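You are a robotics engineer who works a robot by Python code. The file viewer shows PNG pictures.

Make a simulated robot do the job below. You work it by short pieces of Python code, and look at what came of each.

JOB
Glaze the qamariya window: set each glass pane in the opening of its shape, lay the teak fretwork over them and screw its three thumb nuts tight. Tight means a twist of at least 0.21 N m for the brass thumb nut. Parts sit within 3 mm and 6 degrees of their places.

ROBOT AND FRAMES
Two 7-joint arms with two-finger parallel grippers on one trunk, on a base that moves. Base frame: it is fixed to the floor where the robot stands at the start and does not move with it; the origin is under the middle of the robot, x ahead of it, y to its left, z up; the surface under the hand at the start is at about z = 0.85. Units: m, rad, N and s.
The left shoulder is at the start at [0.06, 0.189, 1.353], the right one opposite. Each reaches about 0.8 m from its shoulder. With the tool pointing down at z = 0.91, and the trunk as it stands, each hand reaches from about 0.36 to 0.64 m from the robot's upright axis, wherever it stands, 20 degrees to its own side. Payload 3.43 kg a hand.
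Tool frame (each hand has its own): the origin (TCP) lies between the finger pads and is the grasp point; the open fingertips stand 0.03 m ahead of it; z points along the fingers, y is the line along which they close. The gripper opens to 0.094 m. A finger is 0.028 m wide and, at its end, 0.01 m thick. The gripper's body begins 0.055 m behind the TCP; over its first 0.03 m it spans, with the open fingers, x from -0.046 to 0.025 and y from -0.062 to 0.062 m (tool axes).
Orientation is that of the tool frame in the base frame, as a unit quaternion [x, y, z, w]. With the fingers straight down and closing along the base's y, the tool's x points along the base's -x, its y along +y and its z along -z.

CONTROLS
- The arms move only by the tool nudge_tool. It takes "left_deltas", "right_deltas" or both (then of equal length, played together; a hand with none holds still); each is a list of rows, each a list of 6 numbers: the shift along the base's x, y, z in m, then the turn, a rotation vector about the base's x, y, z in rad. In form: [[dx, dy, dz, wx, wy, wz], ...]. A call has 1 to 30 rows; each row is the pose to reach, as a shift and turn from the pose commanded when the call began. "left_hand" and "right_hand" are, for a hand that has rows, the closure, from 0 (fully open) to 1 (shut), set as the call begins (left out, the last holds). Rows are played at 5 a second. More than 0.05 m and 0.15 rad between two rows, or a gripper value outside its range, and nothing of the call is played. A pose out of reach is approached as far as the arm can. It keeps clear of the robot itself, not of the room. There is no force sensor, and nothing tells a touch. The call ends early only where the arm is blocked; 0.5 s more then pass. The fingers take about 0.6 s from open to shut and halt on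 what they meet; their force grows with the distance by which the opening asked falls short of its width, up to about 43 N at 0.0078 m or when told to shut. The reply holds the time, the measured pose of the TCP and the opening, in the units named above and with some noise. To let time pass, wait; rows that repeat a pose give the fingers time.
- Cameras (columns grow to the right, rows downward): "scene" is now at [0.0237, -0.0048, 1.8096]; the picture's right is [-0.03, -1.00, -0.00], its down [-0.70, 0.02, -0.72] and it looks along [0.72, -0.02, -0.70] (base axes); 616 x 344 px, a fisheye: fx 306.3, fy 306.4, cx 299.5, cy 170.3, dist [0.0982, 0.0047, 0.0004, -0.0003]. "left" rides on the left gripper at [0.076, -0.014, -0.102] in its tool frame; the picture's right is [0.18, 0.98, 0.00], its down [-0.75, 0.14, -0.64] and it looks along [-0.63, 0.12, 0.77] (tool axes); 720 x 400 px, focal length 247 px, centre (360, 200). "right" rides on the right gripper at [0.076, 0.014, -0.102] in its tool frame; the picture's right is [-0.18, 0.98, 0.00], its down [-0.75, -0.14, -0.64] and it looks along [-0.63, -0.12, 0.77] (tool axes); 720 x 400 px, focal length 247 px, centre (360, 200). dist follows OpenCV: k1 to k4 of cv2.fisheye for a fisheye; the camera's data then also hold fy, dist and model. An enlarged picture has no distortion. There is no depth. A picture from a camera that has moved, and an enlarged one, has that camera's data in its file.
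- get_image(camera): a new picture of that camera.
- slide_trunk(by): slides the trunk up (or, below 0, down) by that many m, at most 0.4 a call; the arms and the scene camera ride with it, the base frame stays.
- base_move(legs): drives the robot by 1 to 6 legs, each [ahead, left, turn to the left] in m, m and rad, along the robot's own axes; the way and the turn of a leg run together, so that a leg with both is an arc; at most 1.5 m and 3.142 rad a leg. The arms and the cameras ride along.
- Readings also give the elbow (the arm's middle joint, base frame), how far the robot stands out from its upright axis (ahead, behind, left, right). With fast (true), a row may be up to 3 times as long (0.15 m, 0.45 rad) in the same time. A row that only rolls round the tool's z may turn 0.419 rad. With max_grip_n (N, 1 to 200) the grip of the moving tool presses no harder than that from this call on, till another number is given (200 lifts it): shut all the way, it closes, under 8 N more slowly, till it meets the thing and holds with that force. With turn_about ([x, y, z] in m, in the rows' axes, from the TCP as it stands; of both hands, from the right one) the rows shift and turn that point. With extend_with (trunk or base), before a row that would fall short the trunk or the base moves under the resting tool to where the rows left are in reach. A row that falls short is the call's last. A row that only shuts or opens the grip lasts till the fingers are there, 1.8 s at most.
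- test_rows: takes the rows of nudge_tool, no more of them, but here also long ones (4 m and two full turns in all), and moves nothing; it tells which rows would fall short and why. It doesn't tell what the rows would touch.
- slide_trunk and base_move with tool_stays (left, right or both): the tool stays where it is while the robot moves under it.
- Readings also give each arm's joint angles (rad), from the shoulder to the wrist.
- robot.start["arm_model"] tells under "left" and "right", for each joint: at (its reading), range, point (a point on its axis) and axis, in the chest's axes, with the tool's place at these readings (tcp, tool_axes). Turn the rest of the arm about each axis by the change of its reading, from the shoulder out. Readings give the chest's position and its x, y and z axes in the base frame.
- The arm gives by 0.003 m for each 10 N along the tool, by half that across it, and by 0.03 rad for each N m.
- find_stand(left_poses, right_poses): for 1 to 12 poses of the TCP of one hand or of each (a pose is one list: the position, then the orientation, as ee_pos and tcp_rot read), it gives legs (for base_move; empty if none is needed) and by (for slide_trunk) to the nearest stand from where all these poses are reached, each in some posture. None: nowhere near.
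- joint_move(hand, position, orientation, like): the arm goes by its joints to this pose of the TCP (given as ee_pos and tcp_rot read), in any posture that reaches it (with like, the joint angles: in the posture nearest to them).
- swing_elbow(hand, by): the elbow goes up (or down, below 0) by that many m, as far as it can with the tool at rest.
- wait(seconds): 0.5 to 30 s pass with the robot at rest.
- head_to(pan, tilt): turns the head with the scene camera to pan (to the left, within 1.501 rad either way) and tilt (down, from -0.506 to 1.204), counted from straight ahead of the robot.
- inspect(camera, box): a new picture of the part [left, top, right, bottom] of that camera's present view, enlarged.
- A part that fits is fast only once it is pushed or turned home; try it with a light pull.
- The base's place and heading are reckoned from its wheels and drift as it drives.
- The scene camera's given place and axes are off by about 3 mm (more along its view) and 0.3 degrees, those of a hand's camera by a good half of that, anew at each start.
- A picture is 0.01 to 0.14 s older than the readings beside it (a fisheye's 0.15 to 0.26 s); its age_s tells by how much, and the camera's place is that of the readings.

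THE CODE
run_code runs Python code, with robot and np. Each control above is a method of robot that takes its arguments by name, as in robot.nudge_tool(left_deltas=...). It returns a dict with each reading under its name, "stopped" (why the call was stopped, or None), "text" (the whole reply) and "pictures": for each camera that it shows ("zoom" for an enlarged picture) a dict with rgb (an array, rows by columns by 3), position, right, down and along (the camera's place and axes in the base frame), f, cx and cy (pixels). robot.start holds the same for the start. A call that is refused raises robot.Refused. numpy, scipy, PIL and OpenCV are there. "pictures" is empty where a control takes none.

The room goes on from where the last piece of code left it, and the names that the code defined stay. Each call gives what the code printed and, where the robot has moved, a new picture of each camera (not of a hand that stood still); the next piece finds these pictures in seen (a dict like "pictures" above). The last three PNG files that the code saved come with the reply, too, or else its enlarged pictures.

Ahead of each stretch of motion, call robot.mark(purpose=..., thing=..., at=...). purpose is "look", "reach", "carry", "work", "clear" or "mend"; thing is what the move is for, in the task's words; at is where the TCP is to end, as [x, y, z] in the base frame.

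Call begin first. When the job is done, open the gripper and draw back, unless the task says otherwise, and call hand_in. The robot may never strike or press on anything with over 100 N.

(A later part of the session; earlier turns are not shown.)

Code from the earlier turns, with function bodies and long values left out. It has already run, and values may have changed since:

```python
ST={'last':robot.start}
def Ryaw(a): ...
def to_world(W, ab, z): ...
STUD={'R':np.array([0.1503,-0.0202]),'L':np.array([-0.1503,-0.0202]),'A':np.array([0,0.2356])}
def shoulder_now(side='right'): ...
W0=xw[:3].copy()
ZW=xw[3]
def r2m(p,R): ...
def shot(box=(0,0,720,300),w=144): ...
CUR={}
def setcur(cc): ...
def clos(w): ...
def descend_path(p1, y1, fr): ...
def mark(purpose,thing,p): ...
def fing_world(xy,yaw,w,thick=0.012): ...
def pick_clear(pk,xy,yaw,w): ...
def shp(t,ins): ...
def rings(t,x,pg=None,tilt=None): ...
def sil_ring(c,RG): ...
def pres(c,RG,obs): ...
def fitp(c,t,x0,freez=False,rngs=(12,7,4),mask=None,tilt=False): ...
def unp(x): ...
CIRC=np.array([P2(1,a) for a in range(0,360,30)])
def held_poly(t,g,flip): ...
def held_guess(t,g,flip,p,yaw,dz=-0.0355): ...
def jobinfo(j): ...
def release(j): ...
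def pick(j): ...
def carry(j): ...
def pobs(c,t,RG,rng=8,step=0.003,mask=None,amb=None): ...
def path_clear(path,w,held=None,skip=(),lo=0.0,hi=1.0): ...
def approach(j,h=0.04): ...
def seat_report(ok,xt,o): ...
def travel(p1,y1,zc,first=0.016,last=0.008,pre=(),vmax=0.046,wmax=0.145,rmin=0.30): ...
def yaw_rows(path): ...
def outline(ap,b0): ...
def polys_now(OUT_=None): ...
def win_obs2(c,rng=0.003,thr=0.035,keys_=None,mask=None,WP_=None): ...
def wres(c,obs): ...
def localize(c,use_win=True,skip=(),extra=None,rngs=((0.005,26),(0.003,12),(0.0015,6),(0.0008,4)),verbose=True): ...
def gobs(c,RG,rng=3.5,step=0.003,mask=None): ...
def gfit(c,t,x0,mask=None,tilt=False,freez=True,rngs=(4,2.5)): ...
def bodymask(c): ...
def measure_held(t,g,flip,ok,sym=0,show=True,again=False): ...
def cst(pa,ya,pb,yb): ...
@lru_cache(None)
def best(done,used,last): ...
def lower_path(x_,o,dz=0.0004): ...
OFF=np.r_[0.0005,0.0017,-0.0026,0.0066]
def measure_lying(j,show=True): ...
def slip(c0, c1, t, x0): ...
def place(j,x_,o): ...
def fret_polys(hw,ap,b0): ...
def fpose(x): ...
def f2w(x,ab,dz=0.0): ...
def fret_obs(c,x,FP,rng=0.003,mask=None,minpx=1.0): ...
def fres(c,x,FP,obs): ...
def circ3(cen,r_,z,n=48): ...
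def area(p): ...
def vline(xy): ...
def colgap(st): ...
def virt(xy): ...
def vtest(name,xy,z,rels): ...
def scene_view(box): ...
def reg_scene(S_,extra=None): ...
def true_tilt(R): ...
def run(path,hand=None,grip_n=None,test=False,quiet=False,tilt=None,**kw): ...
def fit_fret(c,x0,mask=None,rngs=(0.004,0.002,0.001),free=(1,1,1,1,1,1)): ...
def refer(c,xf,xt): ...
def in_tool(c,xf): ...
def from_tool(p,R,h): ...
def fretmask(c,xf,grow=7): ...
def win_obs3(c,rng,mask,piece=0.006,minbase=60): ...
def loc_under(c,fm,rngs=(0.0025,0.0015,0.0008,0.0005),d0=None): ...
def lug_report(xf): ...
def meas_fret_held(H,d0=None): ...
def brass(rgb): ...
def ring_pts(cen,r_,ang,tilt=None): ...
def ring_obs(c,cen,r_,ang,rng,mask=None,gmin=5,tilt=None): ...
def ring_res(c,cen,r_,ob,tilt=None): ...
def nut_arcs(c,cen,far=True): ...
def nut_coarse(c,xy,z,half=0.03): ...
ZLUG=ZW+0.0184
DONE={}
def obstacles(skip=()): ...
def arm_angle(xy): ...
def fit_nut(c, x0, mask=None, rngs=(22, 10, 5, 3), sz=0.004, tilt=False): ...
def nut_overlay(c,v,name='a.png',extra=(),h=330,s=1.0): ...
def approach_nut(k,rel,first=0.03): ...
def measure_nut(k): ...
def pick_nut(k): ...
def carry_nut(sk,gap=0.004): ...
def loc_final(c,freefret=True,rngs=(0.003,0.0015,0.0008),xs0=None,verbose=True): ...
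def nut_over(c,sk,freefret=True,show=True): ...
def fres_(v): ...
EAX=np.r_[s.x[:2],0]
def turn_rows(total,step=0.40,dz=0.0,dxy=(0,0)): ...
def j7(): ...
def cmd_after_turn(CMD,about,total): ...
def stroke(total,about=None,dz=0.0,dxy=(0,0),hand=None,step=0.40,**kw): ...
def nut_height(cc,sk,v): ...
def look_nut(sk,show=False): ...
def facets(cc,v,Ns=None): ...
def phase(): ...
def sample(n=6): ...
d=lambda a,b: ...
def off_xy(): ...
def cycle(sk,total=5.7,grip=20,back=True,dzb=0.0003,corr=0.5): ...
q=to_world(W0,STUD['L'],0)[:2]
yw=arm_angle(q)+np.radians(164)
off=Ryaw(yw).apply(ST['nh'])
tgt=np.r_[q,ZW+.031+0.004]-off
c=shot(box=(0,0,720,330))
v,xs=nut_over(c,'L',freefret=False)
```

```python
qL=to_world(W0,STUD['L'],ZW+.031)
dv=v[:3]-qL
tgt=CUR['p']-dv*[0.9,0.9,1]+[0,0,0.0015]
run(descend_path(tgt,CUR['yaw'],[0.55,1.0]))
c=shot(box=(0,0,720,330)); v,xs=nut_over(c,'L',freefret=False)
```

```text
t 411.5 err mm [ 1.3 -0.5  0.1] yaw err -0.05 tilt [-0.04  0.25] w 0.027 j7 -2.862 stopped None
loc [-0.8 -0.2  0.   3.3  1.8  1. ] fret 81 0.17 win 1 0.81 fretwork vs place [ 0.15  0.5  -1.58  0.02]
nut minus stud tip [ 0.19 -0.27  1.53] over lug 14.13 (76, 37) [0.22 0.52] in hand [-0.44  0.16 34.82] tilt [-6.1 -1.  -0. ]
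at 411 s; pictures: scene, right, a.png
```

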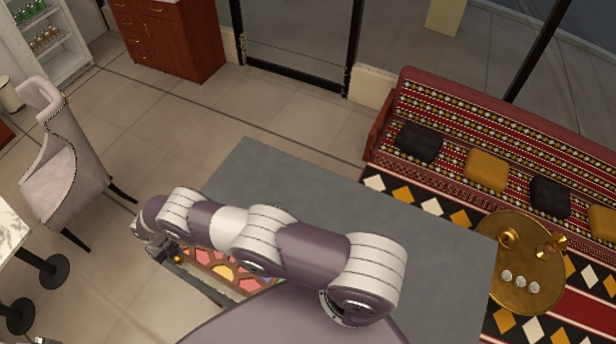

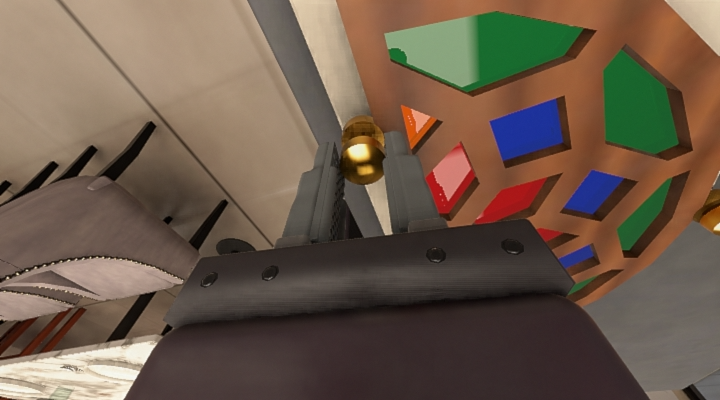

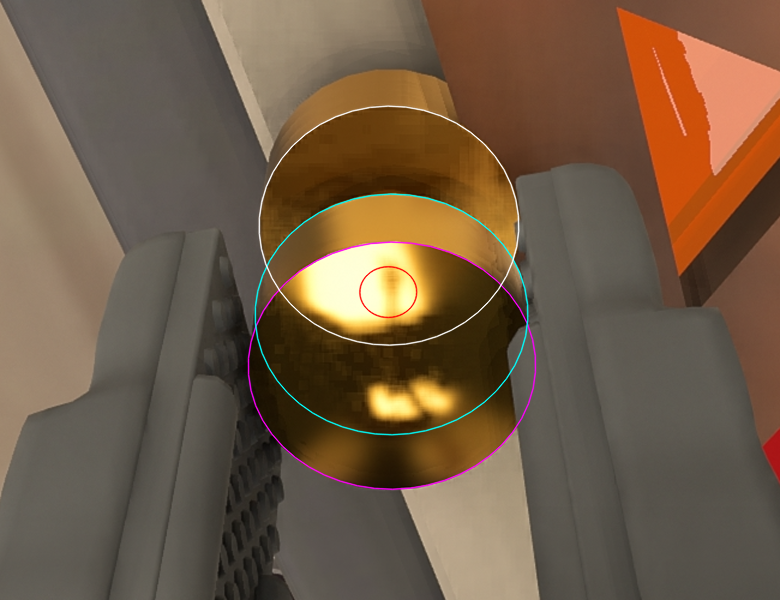

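```python
dv=v[:3]-qL
tgt=CUR['p']-dv*[0.5,0.5,1]+[0,0,-0.0098]
p0=CUR['p'].copy()
path=[(np.r_[tgt[:2],p0[2]+(tgt[2]-p0[2])*f],CUR['yaw']) for f in (0.15,0.43,0.74,1.0)]
run(path)
c=shot(box=(0,0,720,330)); v,xs=nut_over(c,'L',freefret=False); print(nut_height(ST['cc'],'L',v)); ST['v']=v; phase()
```

```text
t 412.6 err mm [ 1.9 -1.2  3.2] yaw err -0.06 tilt [0.15 0.39] w 0.027 j7 -2.859 stopped None
loc [-1.8  1.  -0.9  3.7  2.7  0.4] fret 77 0.09 win 0 None fretwork vs place [ 0.15  0.5  -1.58  0.02]
nut minus stud tip [ 0.06  0.24 -7.83] over lug 4.77 (75, 37) [0.2  0.44] in hand [-0.23  0.15 35.05] tilt [-8.7  1.4  0. ]
4.375321891953332
  >> facets: amp 0.033, in the room 6.0, in the hand 0.5 (of 12.86 deg); tool yaw -110.22
at 413 s; pictures: scene, right, a.png
```

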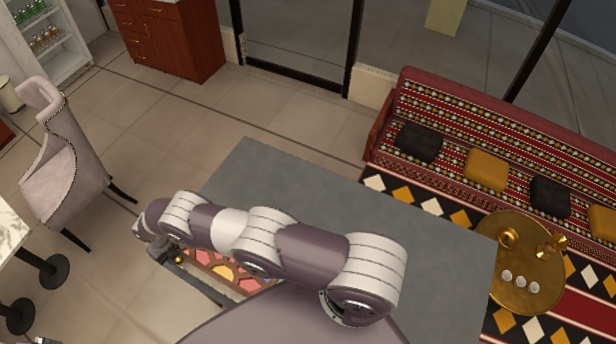

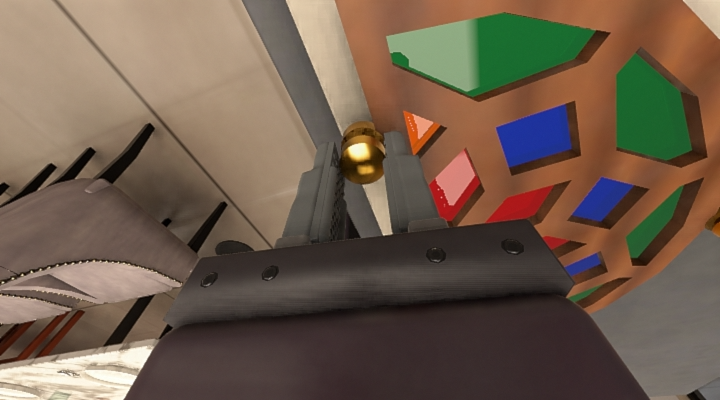

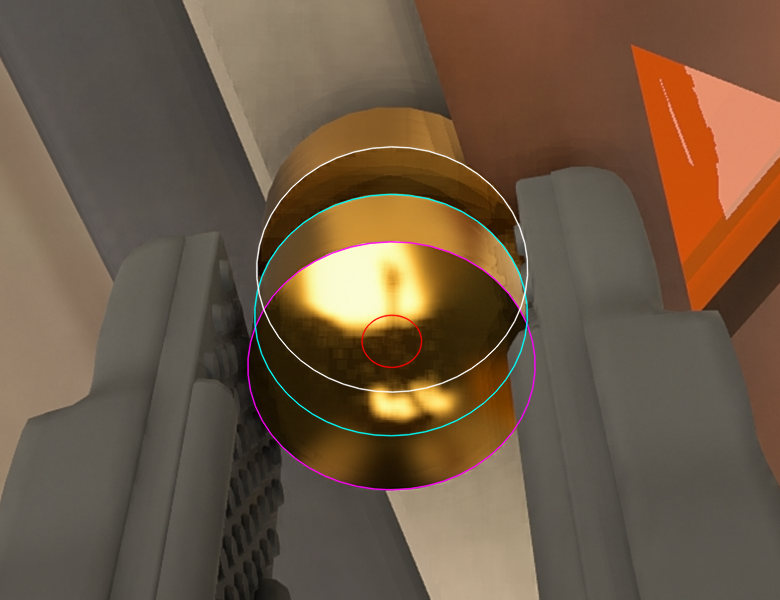

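```python
ST['nh']=CUR['R'].inv().apply(v[:3]-CUR['p'])
ab=CUR['R'].apply(np.r_[ST['nh'][:2],0]+EAX); ab[2]=0
rows=turn_rows(-5.72,dz=-0.0009)
t=robot.test_rows(right_deltas=rows)['text']; print(t,ab)
assert 'every row' in t
mark('work','brass thumb nut',np.r_[qL[:2],ZLUG+0.0345])
r=stroke(-5.72,about=ab,dz=-0.0009)
print(r['right_joint angles'],r['right_ee_pos'],r["right joints allow a turn about the tool's z of"])
h=look_nut('L',show=True); phase(); print('nut minus tool',((ST['v'][:2]-CUR['p'][:2])*1000).round(2))
```

```text
every row is in reach [ 0.00011857 -0.00010261  0.        ]
t 416.2 (3.6 s) 16 rows; j7 -2.859 -> 2.855 short by -0.001 w 0.027 stopped None
[-0.675, 1.627, -0.073, 0.899, 0.005, 0.684, 2.855] [0.474, 0.2635, 0.9228] [0.175, -5.76]
loc [-1.4  0.3 -0.   3.8 -0.6  4.1] fret 35 0.36 win 17 0.21 fretwork vs place [ 0.15  0.24 -1.58  0.03]
nut minus stud tip [-0.11  0.21 -8.52] over lug 4.08 (77, 37) [0.28 0.55] in hand [-0.19  0.12 34.67] tilt [-5.8 -0.3 -0. ]
  >> height on the axis 3.73 tip over lug 8.75
  >> facets: amp 0.036, in the room 0.0, in the hand 0.7 (of 12.86 deg); tool yaw -77.79
nut minus tool [0.07 0.06]
at 416 s; pictures: scene, right, a.png
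```

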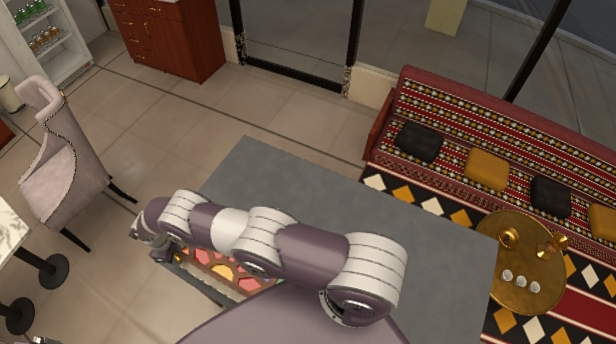

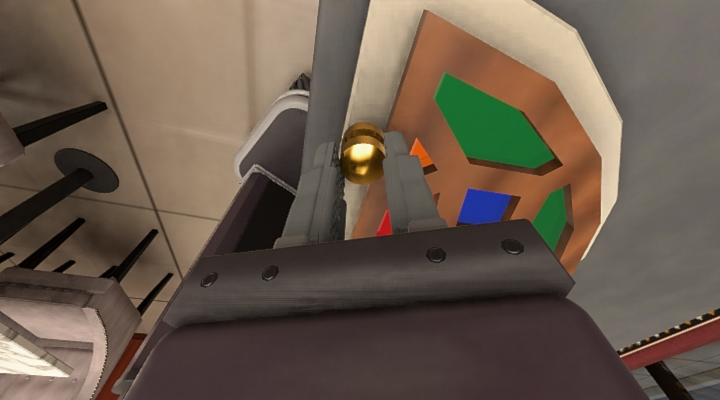

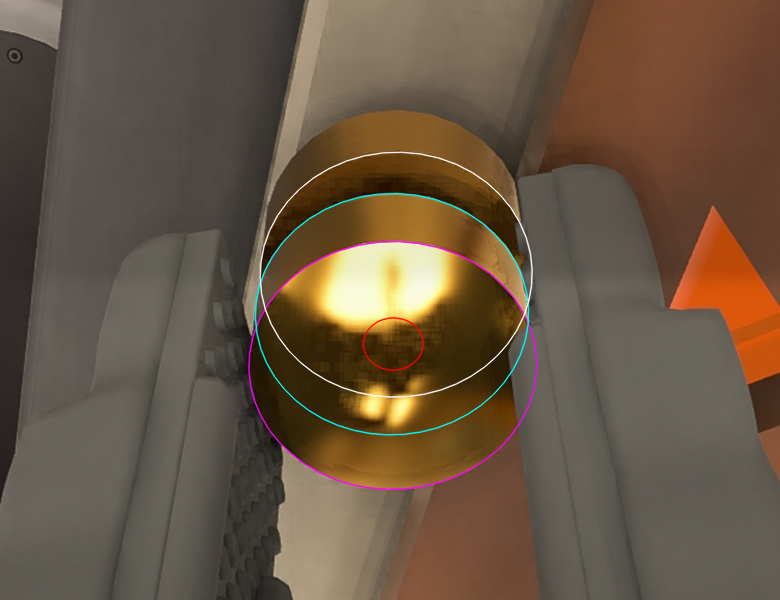

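```python
r=stroke(5.72,dz=0.0,hand=clos(0.035))
ST['nh']=ST['nh']-[0,0,0.0013]
h=look_nut('L',show=True); phase(); print('nut minus tool',((ST['v'][:2]-CUR['p'][:2])*1000).round(2))
ok=lambda:np.linalg.norm(off_xy())<0.0012 and CUR['p'][2]-.03-ZLUG>0.004
if 3.1<h<4.0 and ok():
    h2=cycle('L',total=5.72,dzb=0.0002)
    if 0.6<h-h2<1.2 and ok():
        h3=cycle('L',total=5.72,dzb=0.0002)
```

```text
t 420.0 (3.8 s) 17 rows; j7 2.855 -> -2.871 short by 0.004 w 0.0355 stopped None
loc [-1.5  1.  -1.3  2.2  1.1 -0.3] fret 72 0.06 win 1 0.66 fretwork vs place [ 0.15  0.5  -1.58  0.02]
nut minus stud tip [ 0.07  0.24 -8.8 ] over lug 3.8 (90, 37) [0.19 0.36] in hand [ 0.52  0.73 32.57] tilt [-6.  -5.8 -0. ]
  >> height on the axis 3.41 tip over lug 6.38
  >> facets: amp 0.033, in the room 12.9, in the hand 7.2 (of 12.86 deg); tool yaw -110.10
nut minus tool [0.63 0.49]
t 424.2 (4.2 s) 17 rows; j7 -2.871 -> 2.859 short by -0.006 w 0.0271 stopped None
t 428.2 (4.0 s) 17 rows; j7 2.859 -> -2.862 short by 0.006 w 0.0351 stopped None
loc [ 1.1  1.8 -1.5  1.8  3.4 -0.8] fret 72 0.05 win 0 None fretwork vs place [ 0.15  0.5  -1.58  0.02]
nut minus stud tip [ 0.08  0.24 -9.69] over lug 2.91 (90, 37) [0.22 0.4 ] in hand [ 0.02  0.12 32.77] tilt [-4.1  0.2  0. ]
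  >> height on the axis 2.51 tip over lug 5.68
  >> facets: amp 0.038, in the room 6.5, in the hand 0.9 (of 12.86 deg); tool yaw -110.14
nut minus tool [0.08 0.16]
t 432.4 (4.2 s) 17 rows; j7 -2.862 -> 2.855 short by -0.009 w 0.0272 stopped None
t 436.5 (4.1 s) 17 rows; j7 2.855 -> -2.869 short by 0.006 w 0.0351 stopped None
loc [-0.8  1.3 -2.6 -0.4  1.2  2.3] fret 73 0.05 win 0 None fretwork vs place [ 0.15  0.5  -1.58  0.02]
nut minus stud tip [  0.06   0.25 -10.59] over lug 2.01 (89, 37) [0.19 0.35] in hand [-0.41  0.12 33.09] tilt [-4.5 -4.3 -0. ]
  >> height on the axis 1.61 tip over lug 5.10
  >> facets: amp 0.032, in the room 12.8, in the hand 7.2 (of 12.86 deg); tool yaw -110.12
nut minus tool [-0.22 -0.22]
at 437 s; pictures: scene, right, a.png
```

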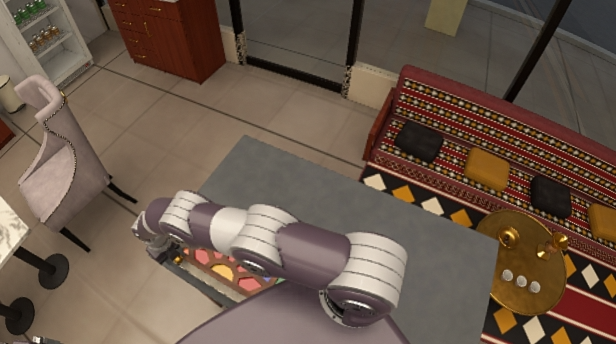

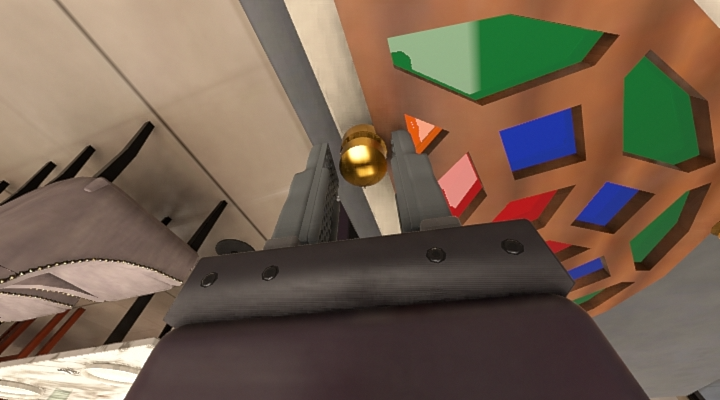

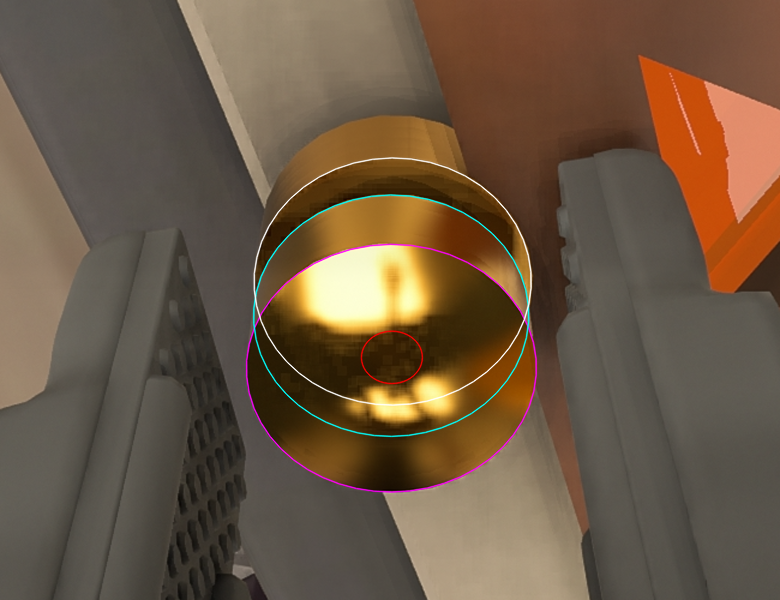

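```python
h4=cycle('L',total=5.72,grip=200,back=False)
print(ST['last']['right_joint angles'])
```

```text
t 440.5 (4.0 s) 17 rows; j7 -2.869 -> 2.85 short by -0.002 w 0.0269 stopped None
loc [-1.1  0.9 -1.3  0.3  1.1  3.6] fret 37 0.39 win 13 0.08 fretwork vs place [ 0.15  0.25 -1.58  0.03]
nut minus stud tip [ -0.05   0.24 -11.13] over lug 1.47 (75, 37) [0.24 0.47] in hand [-0.23  0.18 32.87] tilt [-3.2 -6.4 -0. ]
  >> height on the axis 1.08 tip over lug 4.34
  >> facets: amp 0.029, in the room 6.4, in the hand 7.2 (of 12.86 deg); tool yaw -77.91
nut minus tool [-0.06 -0.07]
[-0.674, 1.566, 0.094, 0.773, 0.012, 0.707, 2.85]
at 441 s; pictures: scene, right, a.png
```

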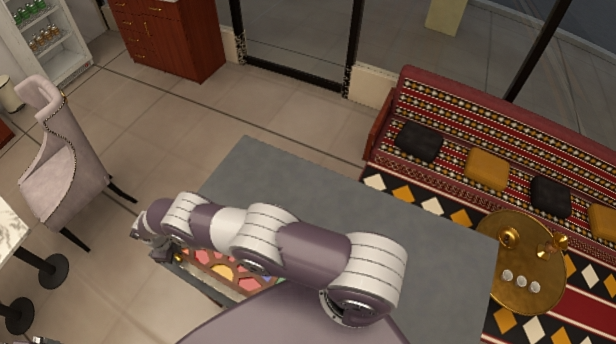

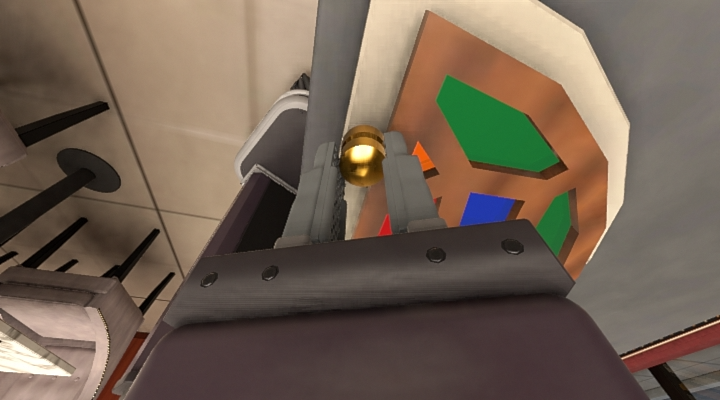

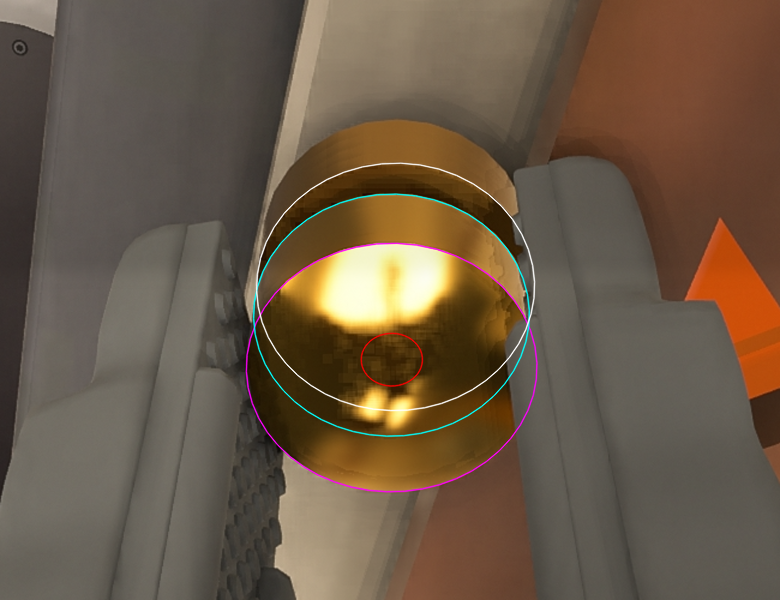

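```python
r=stroke(4.8,dz=0.0003,hand=clos(0.035))
h=look_nut('L'); phase(); print('nut minus tool',((ST['v'][:2]-CUR['p'][:2])*1000).round(2))
assert np.linalg.norm(off_xy())<0.0012 and CUR['p'][2]-.03-ZLUG>0.003
r=stroke(-4.78,dz=-0.0005,hand=1.0,max_grip_n=200)
print(r['right_joint angles'])
h=look_nut('L',show=True); phase(); y_before=CUR['yaw']; rb=r
```

```text
t 444.2 (3.7 s) 15 rows; j7 2.85 -> -1.941 short by 0.003 w 0.0349 stopped None
loc [-0.7  0.5 -1.4  3.5 -1.  -0.4] fret 64 0.36 win 17 5.52 fretwork vs place [ 0.16  0.5  -1.58  0.02]
nut minus stud tip [  0.14   0.19 -11.43] over lug 1.17 (89, 36) [0.22 0.39] in hand [-0.2  -0.26 33.07] tilt [-5.3  0.   0. ]
  >> height on the axis 0.91 tip over lug 4.23
  >> facets: amp 0.037, in the room 6.3, in the hand 2.1 (of 12.86 deg); tool yaw -162.94
nut minus tool [-0.25  0.44]
t 447.8 (3.6 s) 15 rows; j7 -1.941 -> 2.822 short by 0.010 w 0.0265 stopped None
[-0.675, 1.571, 0.084, 0.775, 0.009, 0.71, 2.822]
loc [-1.3  0.7 -1.1  1.9 -0.8  2.3] fret 34 0.33 win 13 0.12 fretwork vs place [ 0.15  0.24 -1.58  0.03]
nut minus stud tip [ -0.04   0.18 -11.47] over lug 1.13 (74, 35) [0.24 0.41] in hand [ 0.02  0.2  33.08] tilt [-1.9 -4.3 -0. ]
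  >> height on the axis 0.83 tip over lug 4.21
  >> facets: amp 0.035, in the room 10.0, in the hand 8.9 (of 12.86 deg); tool yaw -76.10
at 448 s; pictures: scene, a.png
```

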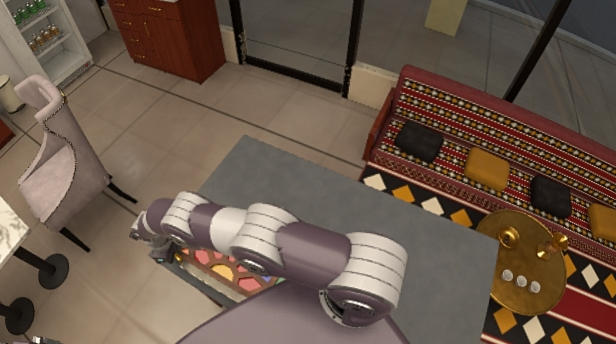

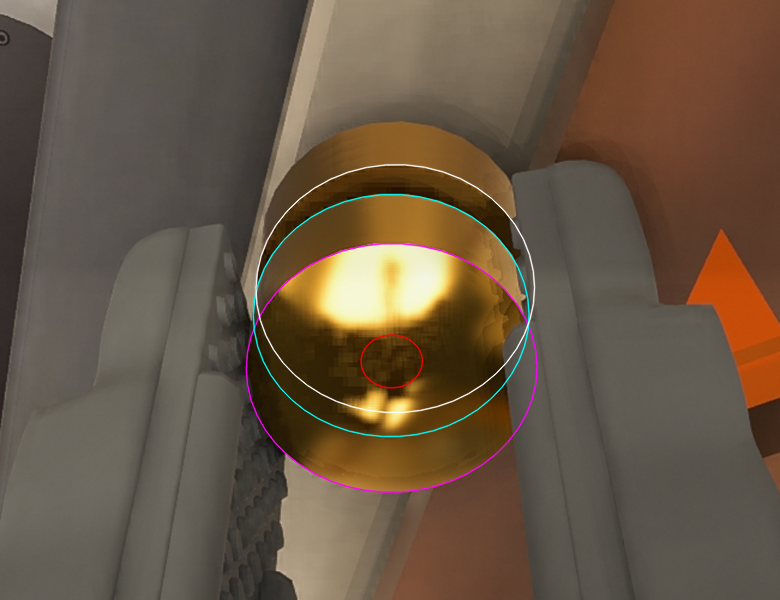

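```python
mark('clear','brass thumb nut',np.r_[qL[:2],ZLUG+0.034])
r=robot.nudge_tool(right_deltas=[[0.0]*6],right_hand=clos(0.041)); ST['last']=r
print(r['clock'],rb['right_joint angles'],'->',r['right_joint angles'],r['right_width'])
h=look_nut('L',show=True); phase()
print('spring-back rad',CUR['yaw']-y_before)
DONE['L']=True
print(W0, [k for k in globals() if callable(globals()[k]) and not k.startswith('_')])
```

```text
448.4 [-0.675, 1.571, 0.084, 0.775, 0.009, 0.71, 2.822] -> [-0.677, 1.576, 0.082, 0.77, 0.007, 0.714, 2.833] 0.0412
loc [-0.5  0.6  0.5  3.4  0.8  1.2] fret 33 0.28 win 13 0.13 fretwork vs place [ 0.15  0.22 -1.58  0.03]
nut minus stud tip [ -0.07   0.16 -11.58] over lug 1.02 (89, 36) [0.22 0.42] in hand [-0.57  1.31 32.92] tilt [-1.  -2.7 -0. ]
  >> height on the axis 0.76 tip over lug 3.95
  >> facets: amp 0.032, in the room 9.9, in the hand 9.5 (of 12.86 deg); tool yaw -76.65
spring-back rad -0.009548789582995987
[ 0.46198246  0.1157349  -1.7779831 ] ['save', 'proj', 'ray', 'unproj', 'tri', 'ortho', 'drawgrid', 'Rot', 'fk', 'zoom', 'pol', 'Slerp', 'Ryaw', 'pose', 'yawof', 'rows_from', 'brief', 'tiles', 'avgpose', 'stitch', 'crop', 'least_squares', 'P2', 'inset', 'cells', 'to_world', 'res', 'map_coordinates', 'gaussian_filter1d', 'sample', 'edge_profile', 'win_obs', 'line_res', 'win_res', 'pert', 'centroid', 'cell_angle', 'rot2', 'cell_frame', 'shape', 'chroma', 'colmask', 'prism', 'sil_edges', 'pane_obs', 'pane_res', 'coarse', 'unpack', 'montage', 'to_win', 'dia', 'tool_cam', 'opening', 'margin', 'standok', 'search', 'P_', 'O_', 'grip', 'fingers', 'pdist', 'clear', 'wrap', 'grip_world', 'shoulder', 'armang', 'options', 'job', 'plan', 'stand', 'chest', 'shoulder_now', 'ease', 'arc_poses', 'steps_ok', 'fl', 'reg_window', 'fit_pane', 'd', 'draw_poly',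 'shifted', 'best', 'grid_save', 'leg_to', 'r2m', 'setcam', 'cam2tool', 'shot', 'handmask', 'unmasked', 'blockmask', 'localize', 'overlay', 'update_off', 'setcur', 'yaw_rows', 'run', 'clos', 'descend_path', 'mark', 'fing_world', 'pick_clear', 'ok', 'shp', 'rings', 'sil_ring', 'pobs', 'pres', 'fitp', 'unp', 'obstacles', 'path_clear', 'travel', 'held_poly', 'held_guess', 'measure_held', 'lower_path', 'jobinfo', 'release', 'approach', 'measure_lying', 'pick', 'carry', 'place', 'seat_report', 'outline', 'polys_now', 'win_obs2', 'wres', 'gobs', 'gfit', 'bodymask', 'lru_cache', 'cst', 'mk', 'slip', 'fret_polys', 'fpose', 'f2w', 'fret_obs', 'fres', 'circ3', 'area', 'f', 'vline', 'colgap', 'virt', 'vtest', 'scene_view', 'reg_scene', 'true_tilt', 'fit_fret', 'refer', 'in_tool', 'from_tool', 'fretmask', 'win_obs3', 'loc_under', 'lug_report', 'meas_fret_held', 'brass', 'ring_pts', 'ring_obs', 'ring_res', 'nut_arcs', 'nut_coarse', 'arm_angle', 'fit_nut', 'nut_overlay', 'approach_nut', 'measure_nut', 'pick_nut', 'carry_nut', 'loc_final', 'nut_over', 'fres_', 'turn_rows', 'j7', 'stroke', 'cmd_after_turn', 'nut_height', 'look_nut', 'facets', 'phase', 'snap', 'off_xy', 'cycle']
at 448 s; pictures: scene, right, a.png
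```

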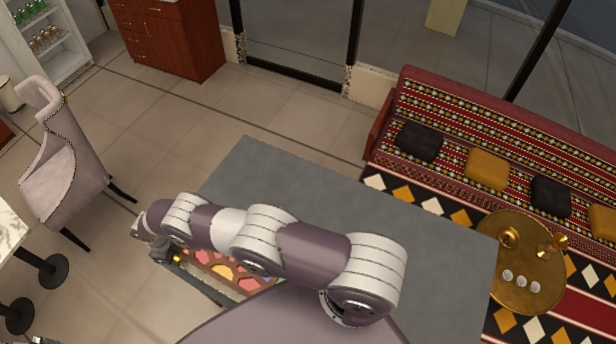

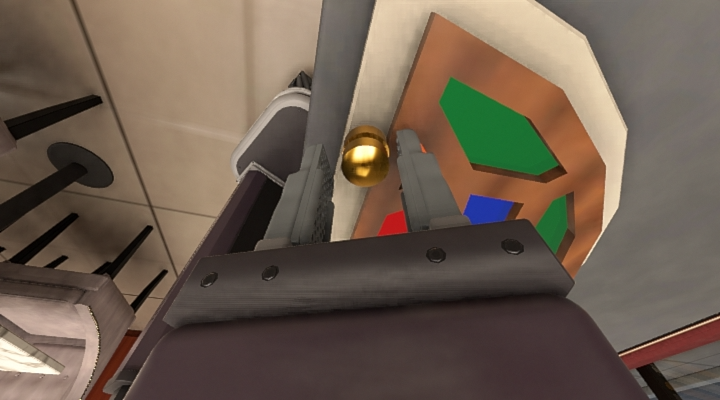

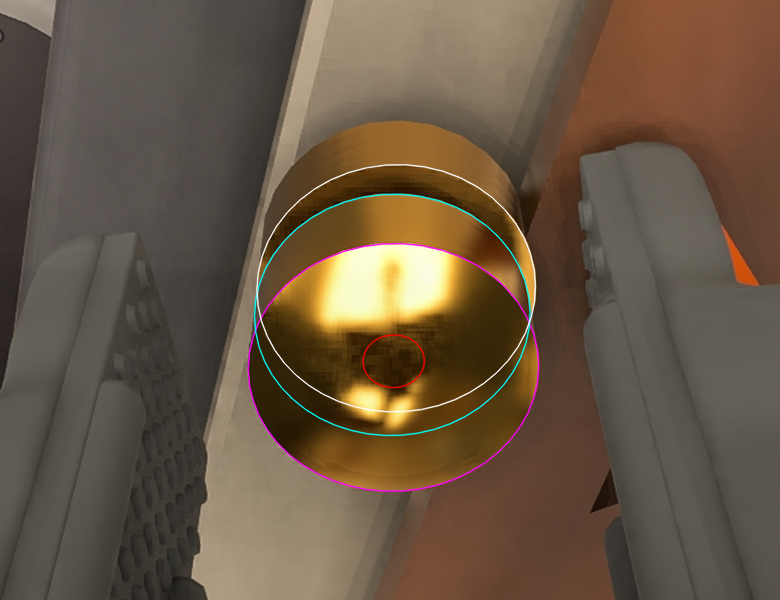

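```python
S,hd=shoulder_now(); S=S+OFF[:2]
p1=np.r_[S+0.42*np.array([np.cos(np.radians(22)),np.sin(np.radians(22))]),1.06]
p0=CUR['p'].copy(); y0=CUR['yaw']
n=15; k=np.arange(1,n+1); vv=np.minimum(1,np.minimum((k-0.5)/3,(n-k+0.4)/3.5)); prog=np.cumsum(vv)/vv.sum()
path=[(p0+[0,0,0.03],y0)]
for kk,u in zip(k,prog):
    z=p0[2]+0.03+(p1[2]-p0[2]-0.03)*(1-(1-kk/n)**3)
    path.append((np.r_[p0[:2]+(p1[:2]-p0[:2])*u,z],y0+np.radians(25)*u))
q=[p0]+[p for p,_ in path]; print(max(np.linalg.norm(b-a) for a,b in zip(q,q[1:])),p1)
print(path_clear(path,0.094,lo=1/len(path)),robot.test_rows(right_deltas=yaw_rows(path))['text'][:200])
assert max(np.linalg.norm(b-a) for a,b in zip(q,q[1:]))<0.0498
mark('clear','qamariya window',p1)
r=run(path,hand=0.0,test=True)
z=robot.inspect(camera='scene',box=[130,185,330,325])
```

```text
0.04488151202216708 [ 0.82109162 -0.09047445  1.06      ]
{} every row is in reach
t 452.6 err mm [ 1.5 -0.   0.5] yaw err -0.54 tilt [-0.36 -0.21] w 0.0942 j7 1.302 stopped None
at 453 s; pictures: scene, right, 3258_zoom.png
```

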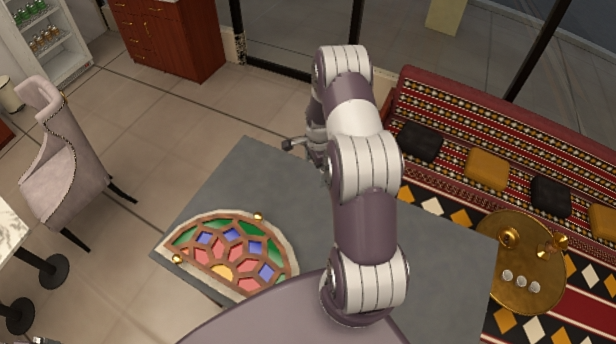

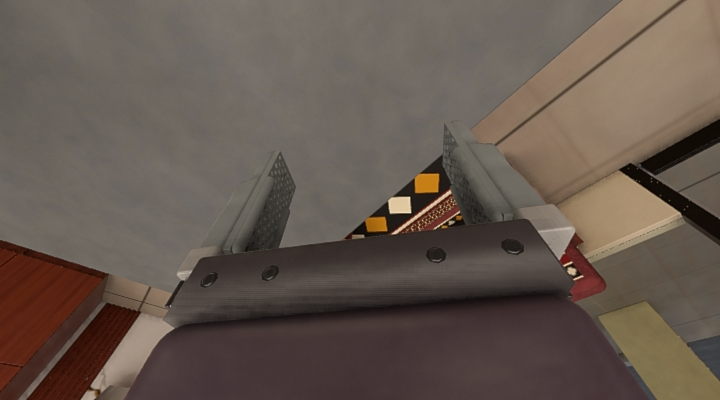

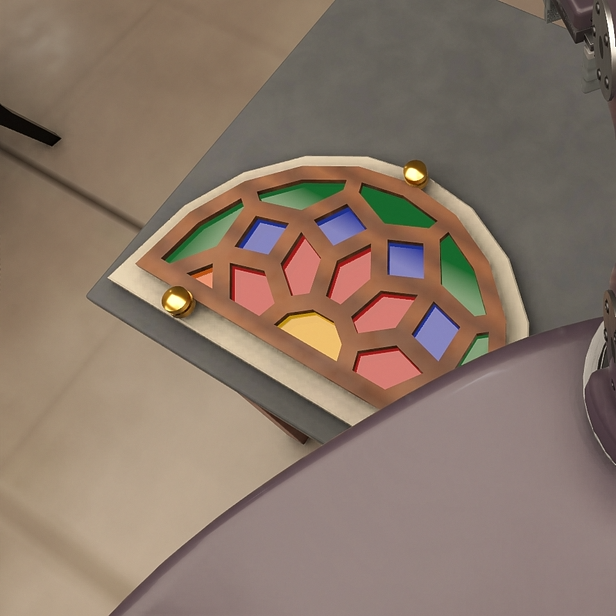

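Request:
hand_in()

```text
Handed in.
```

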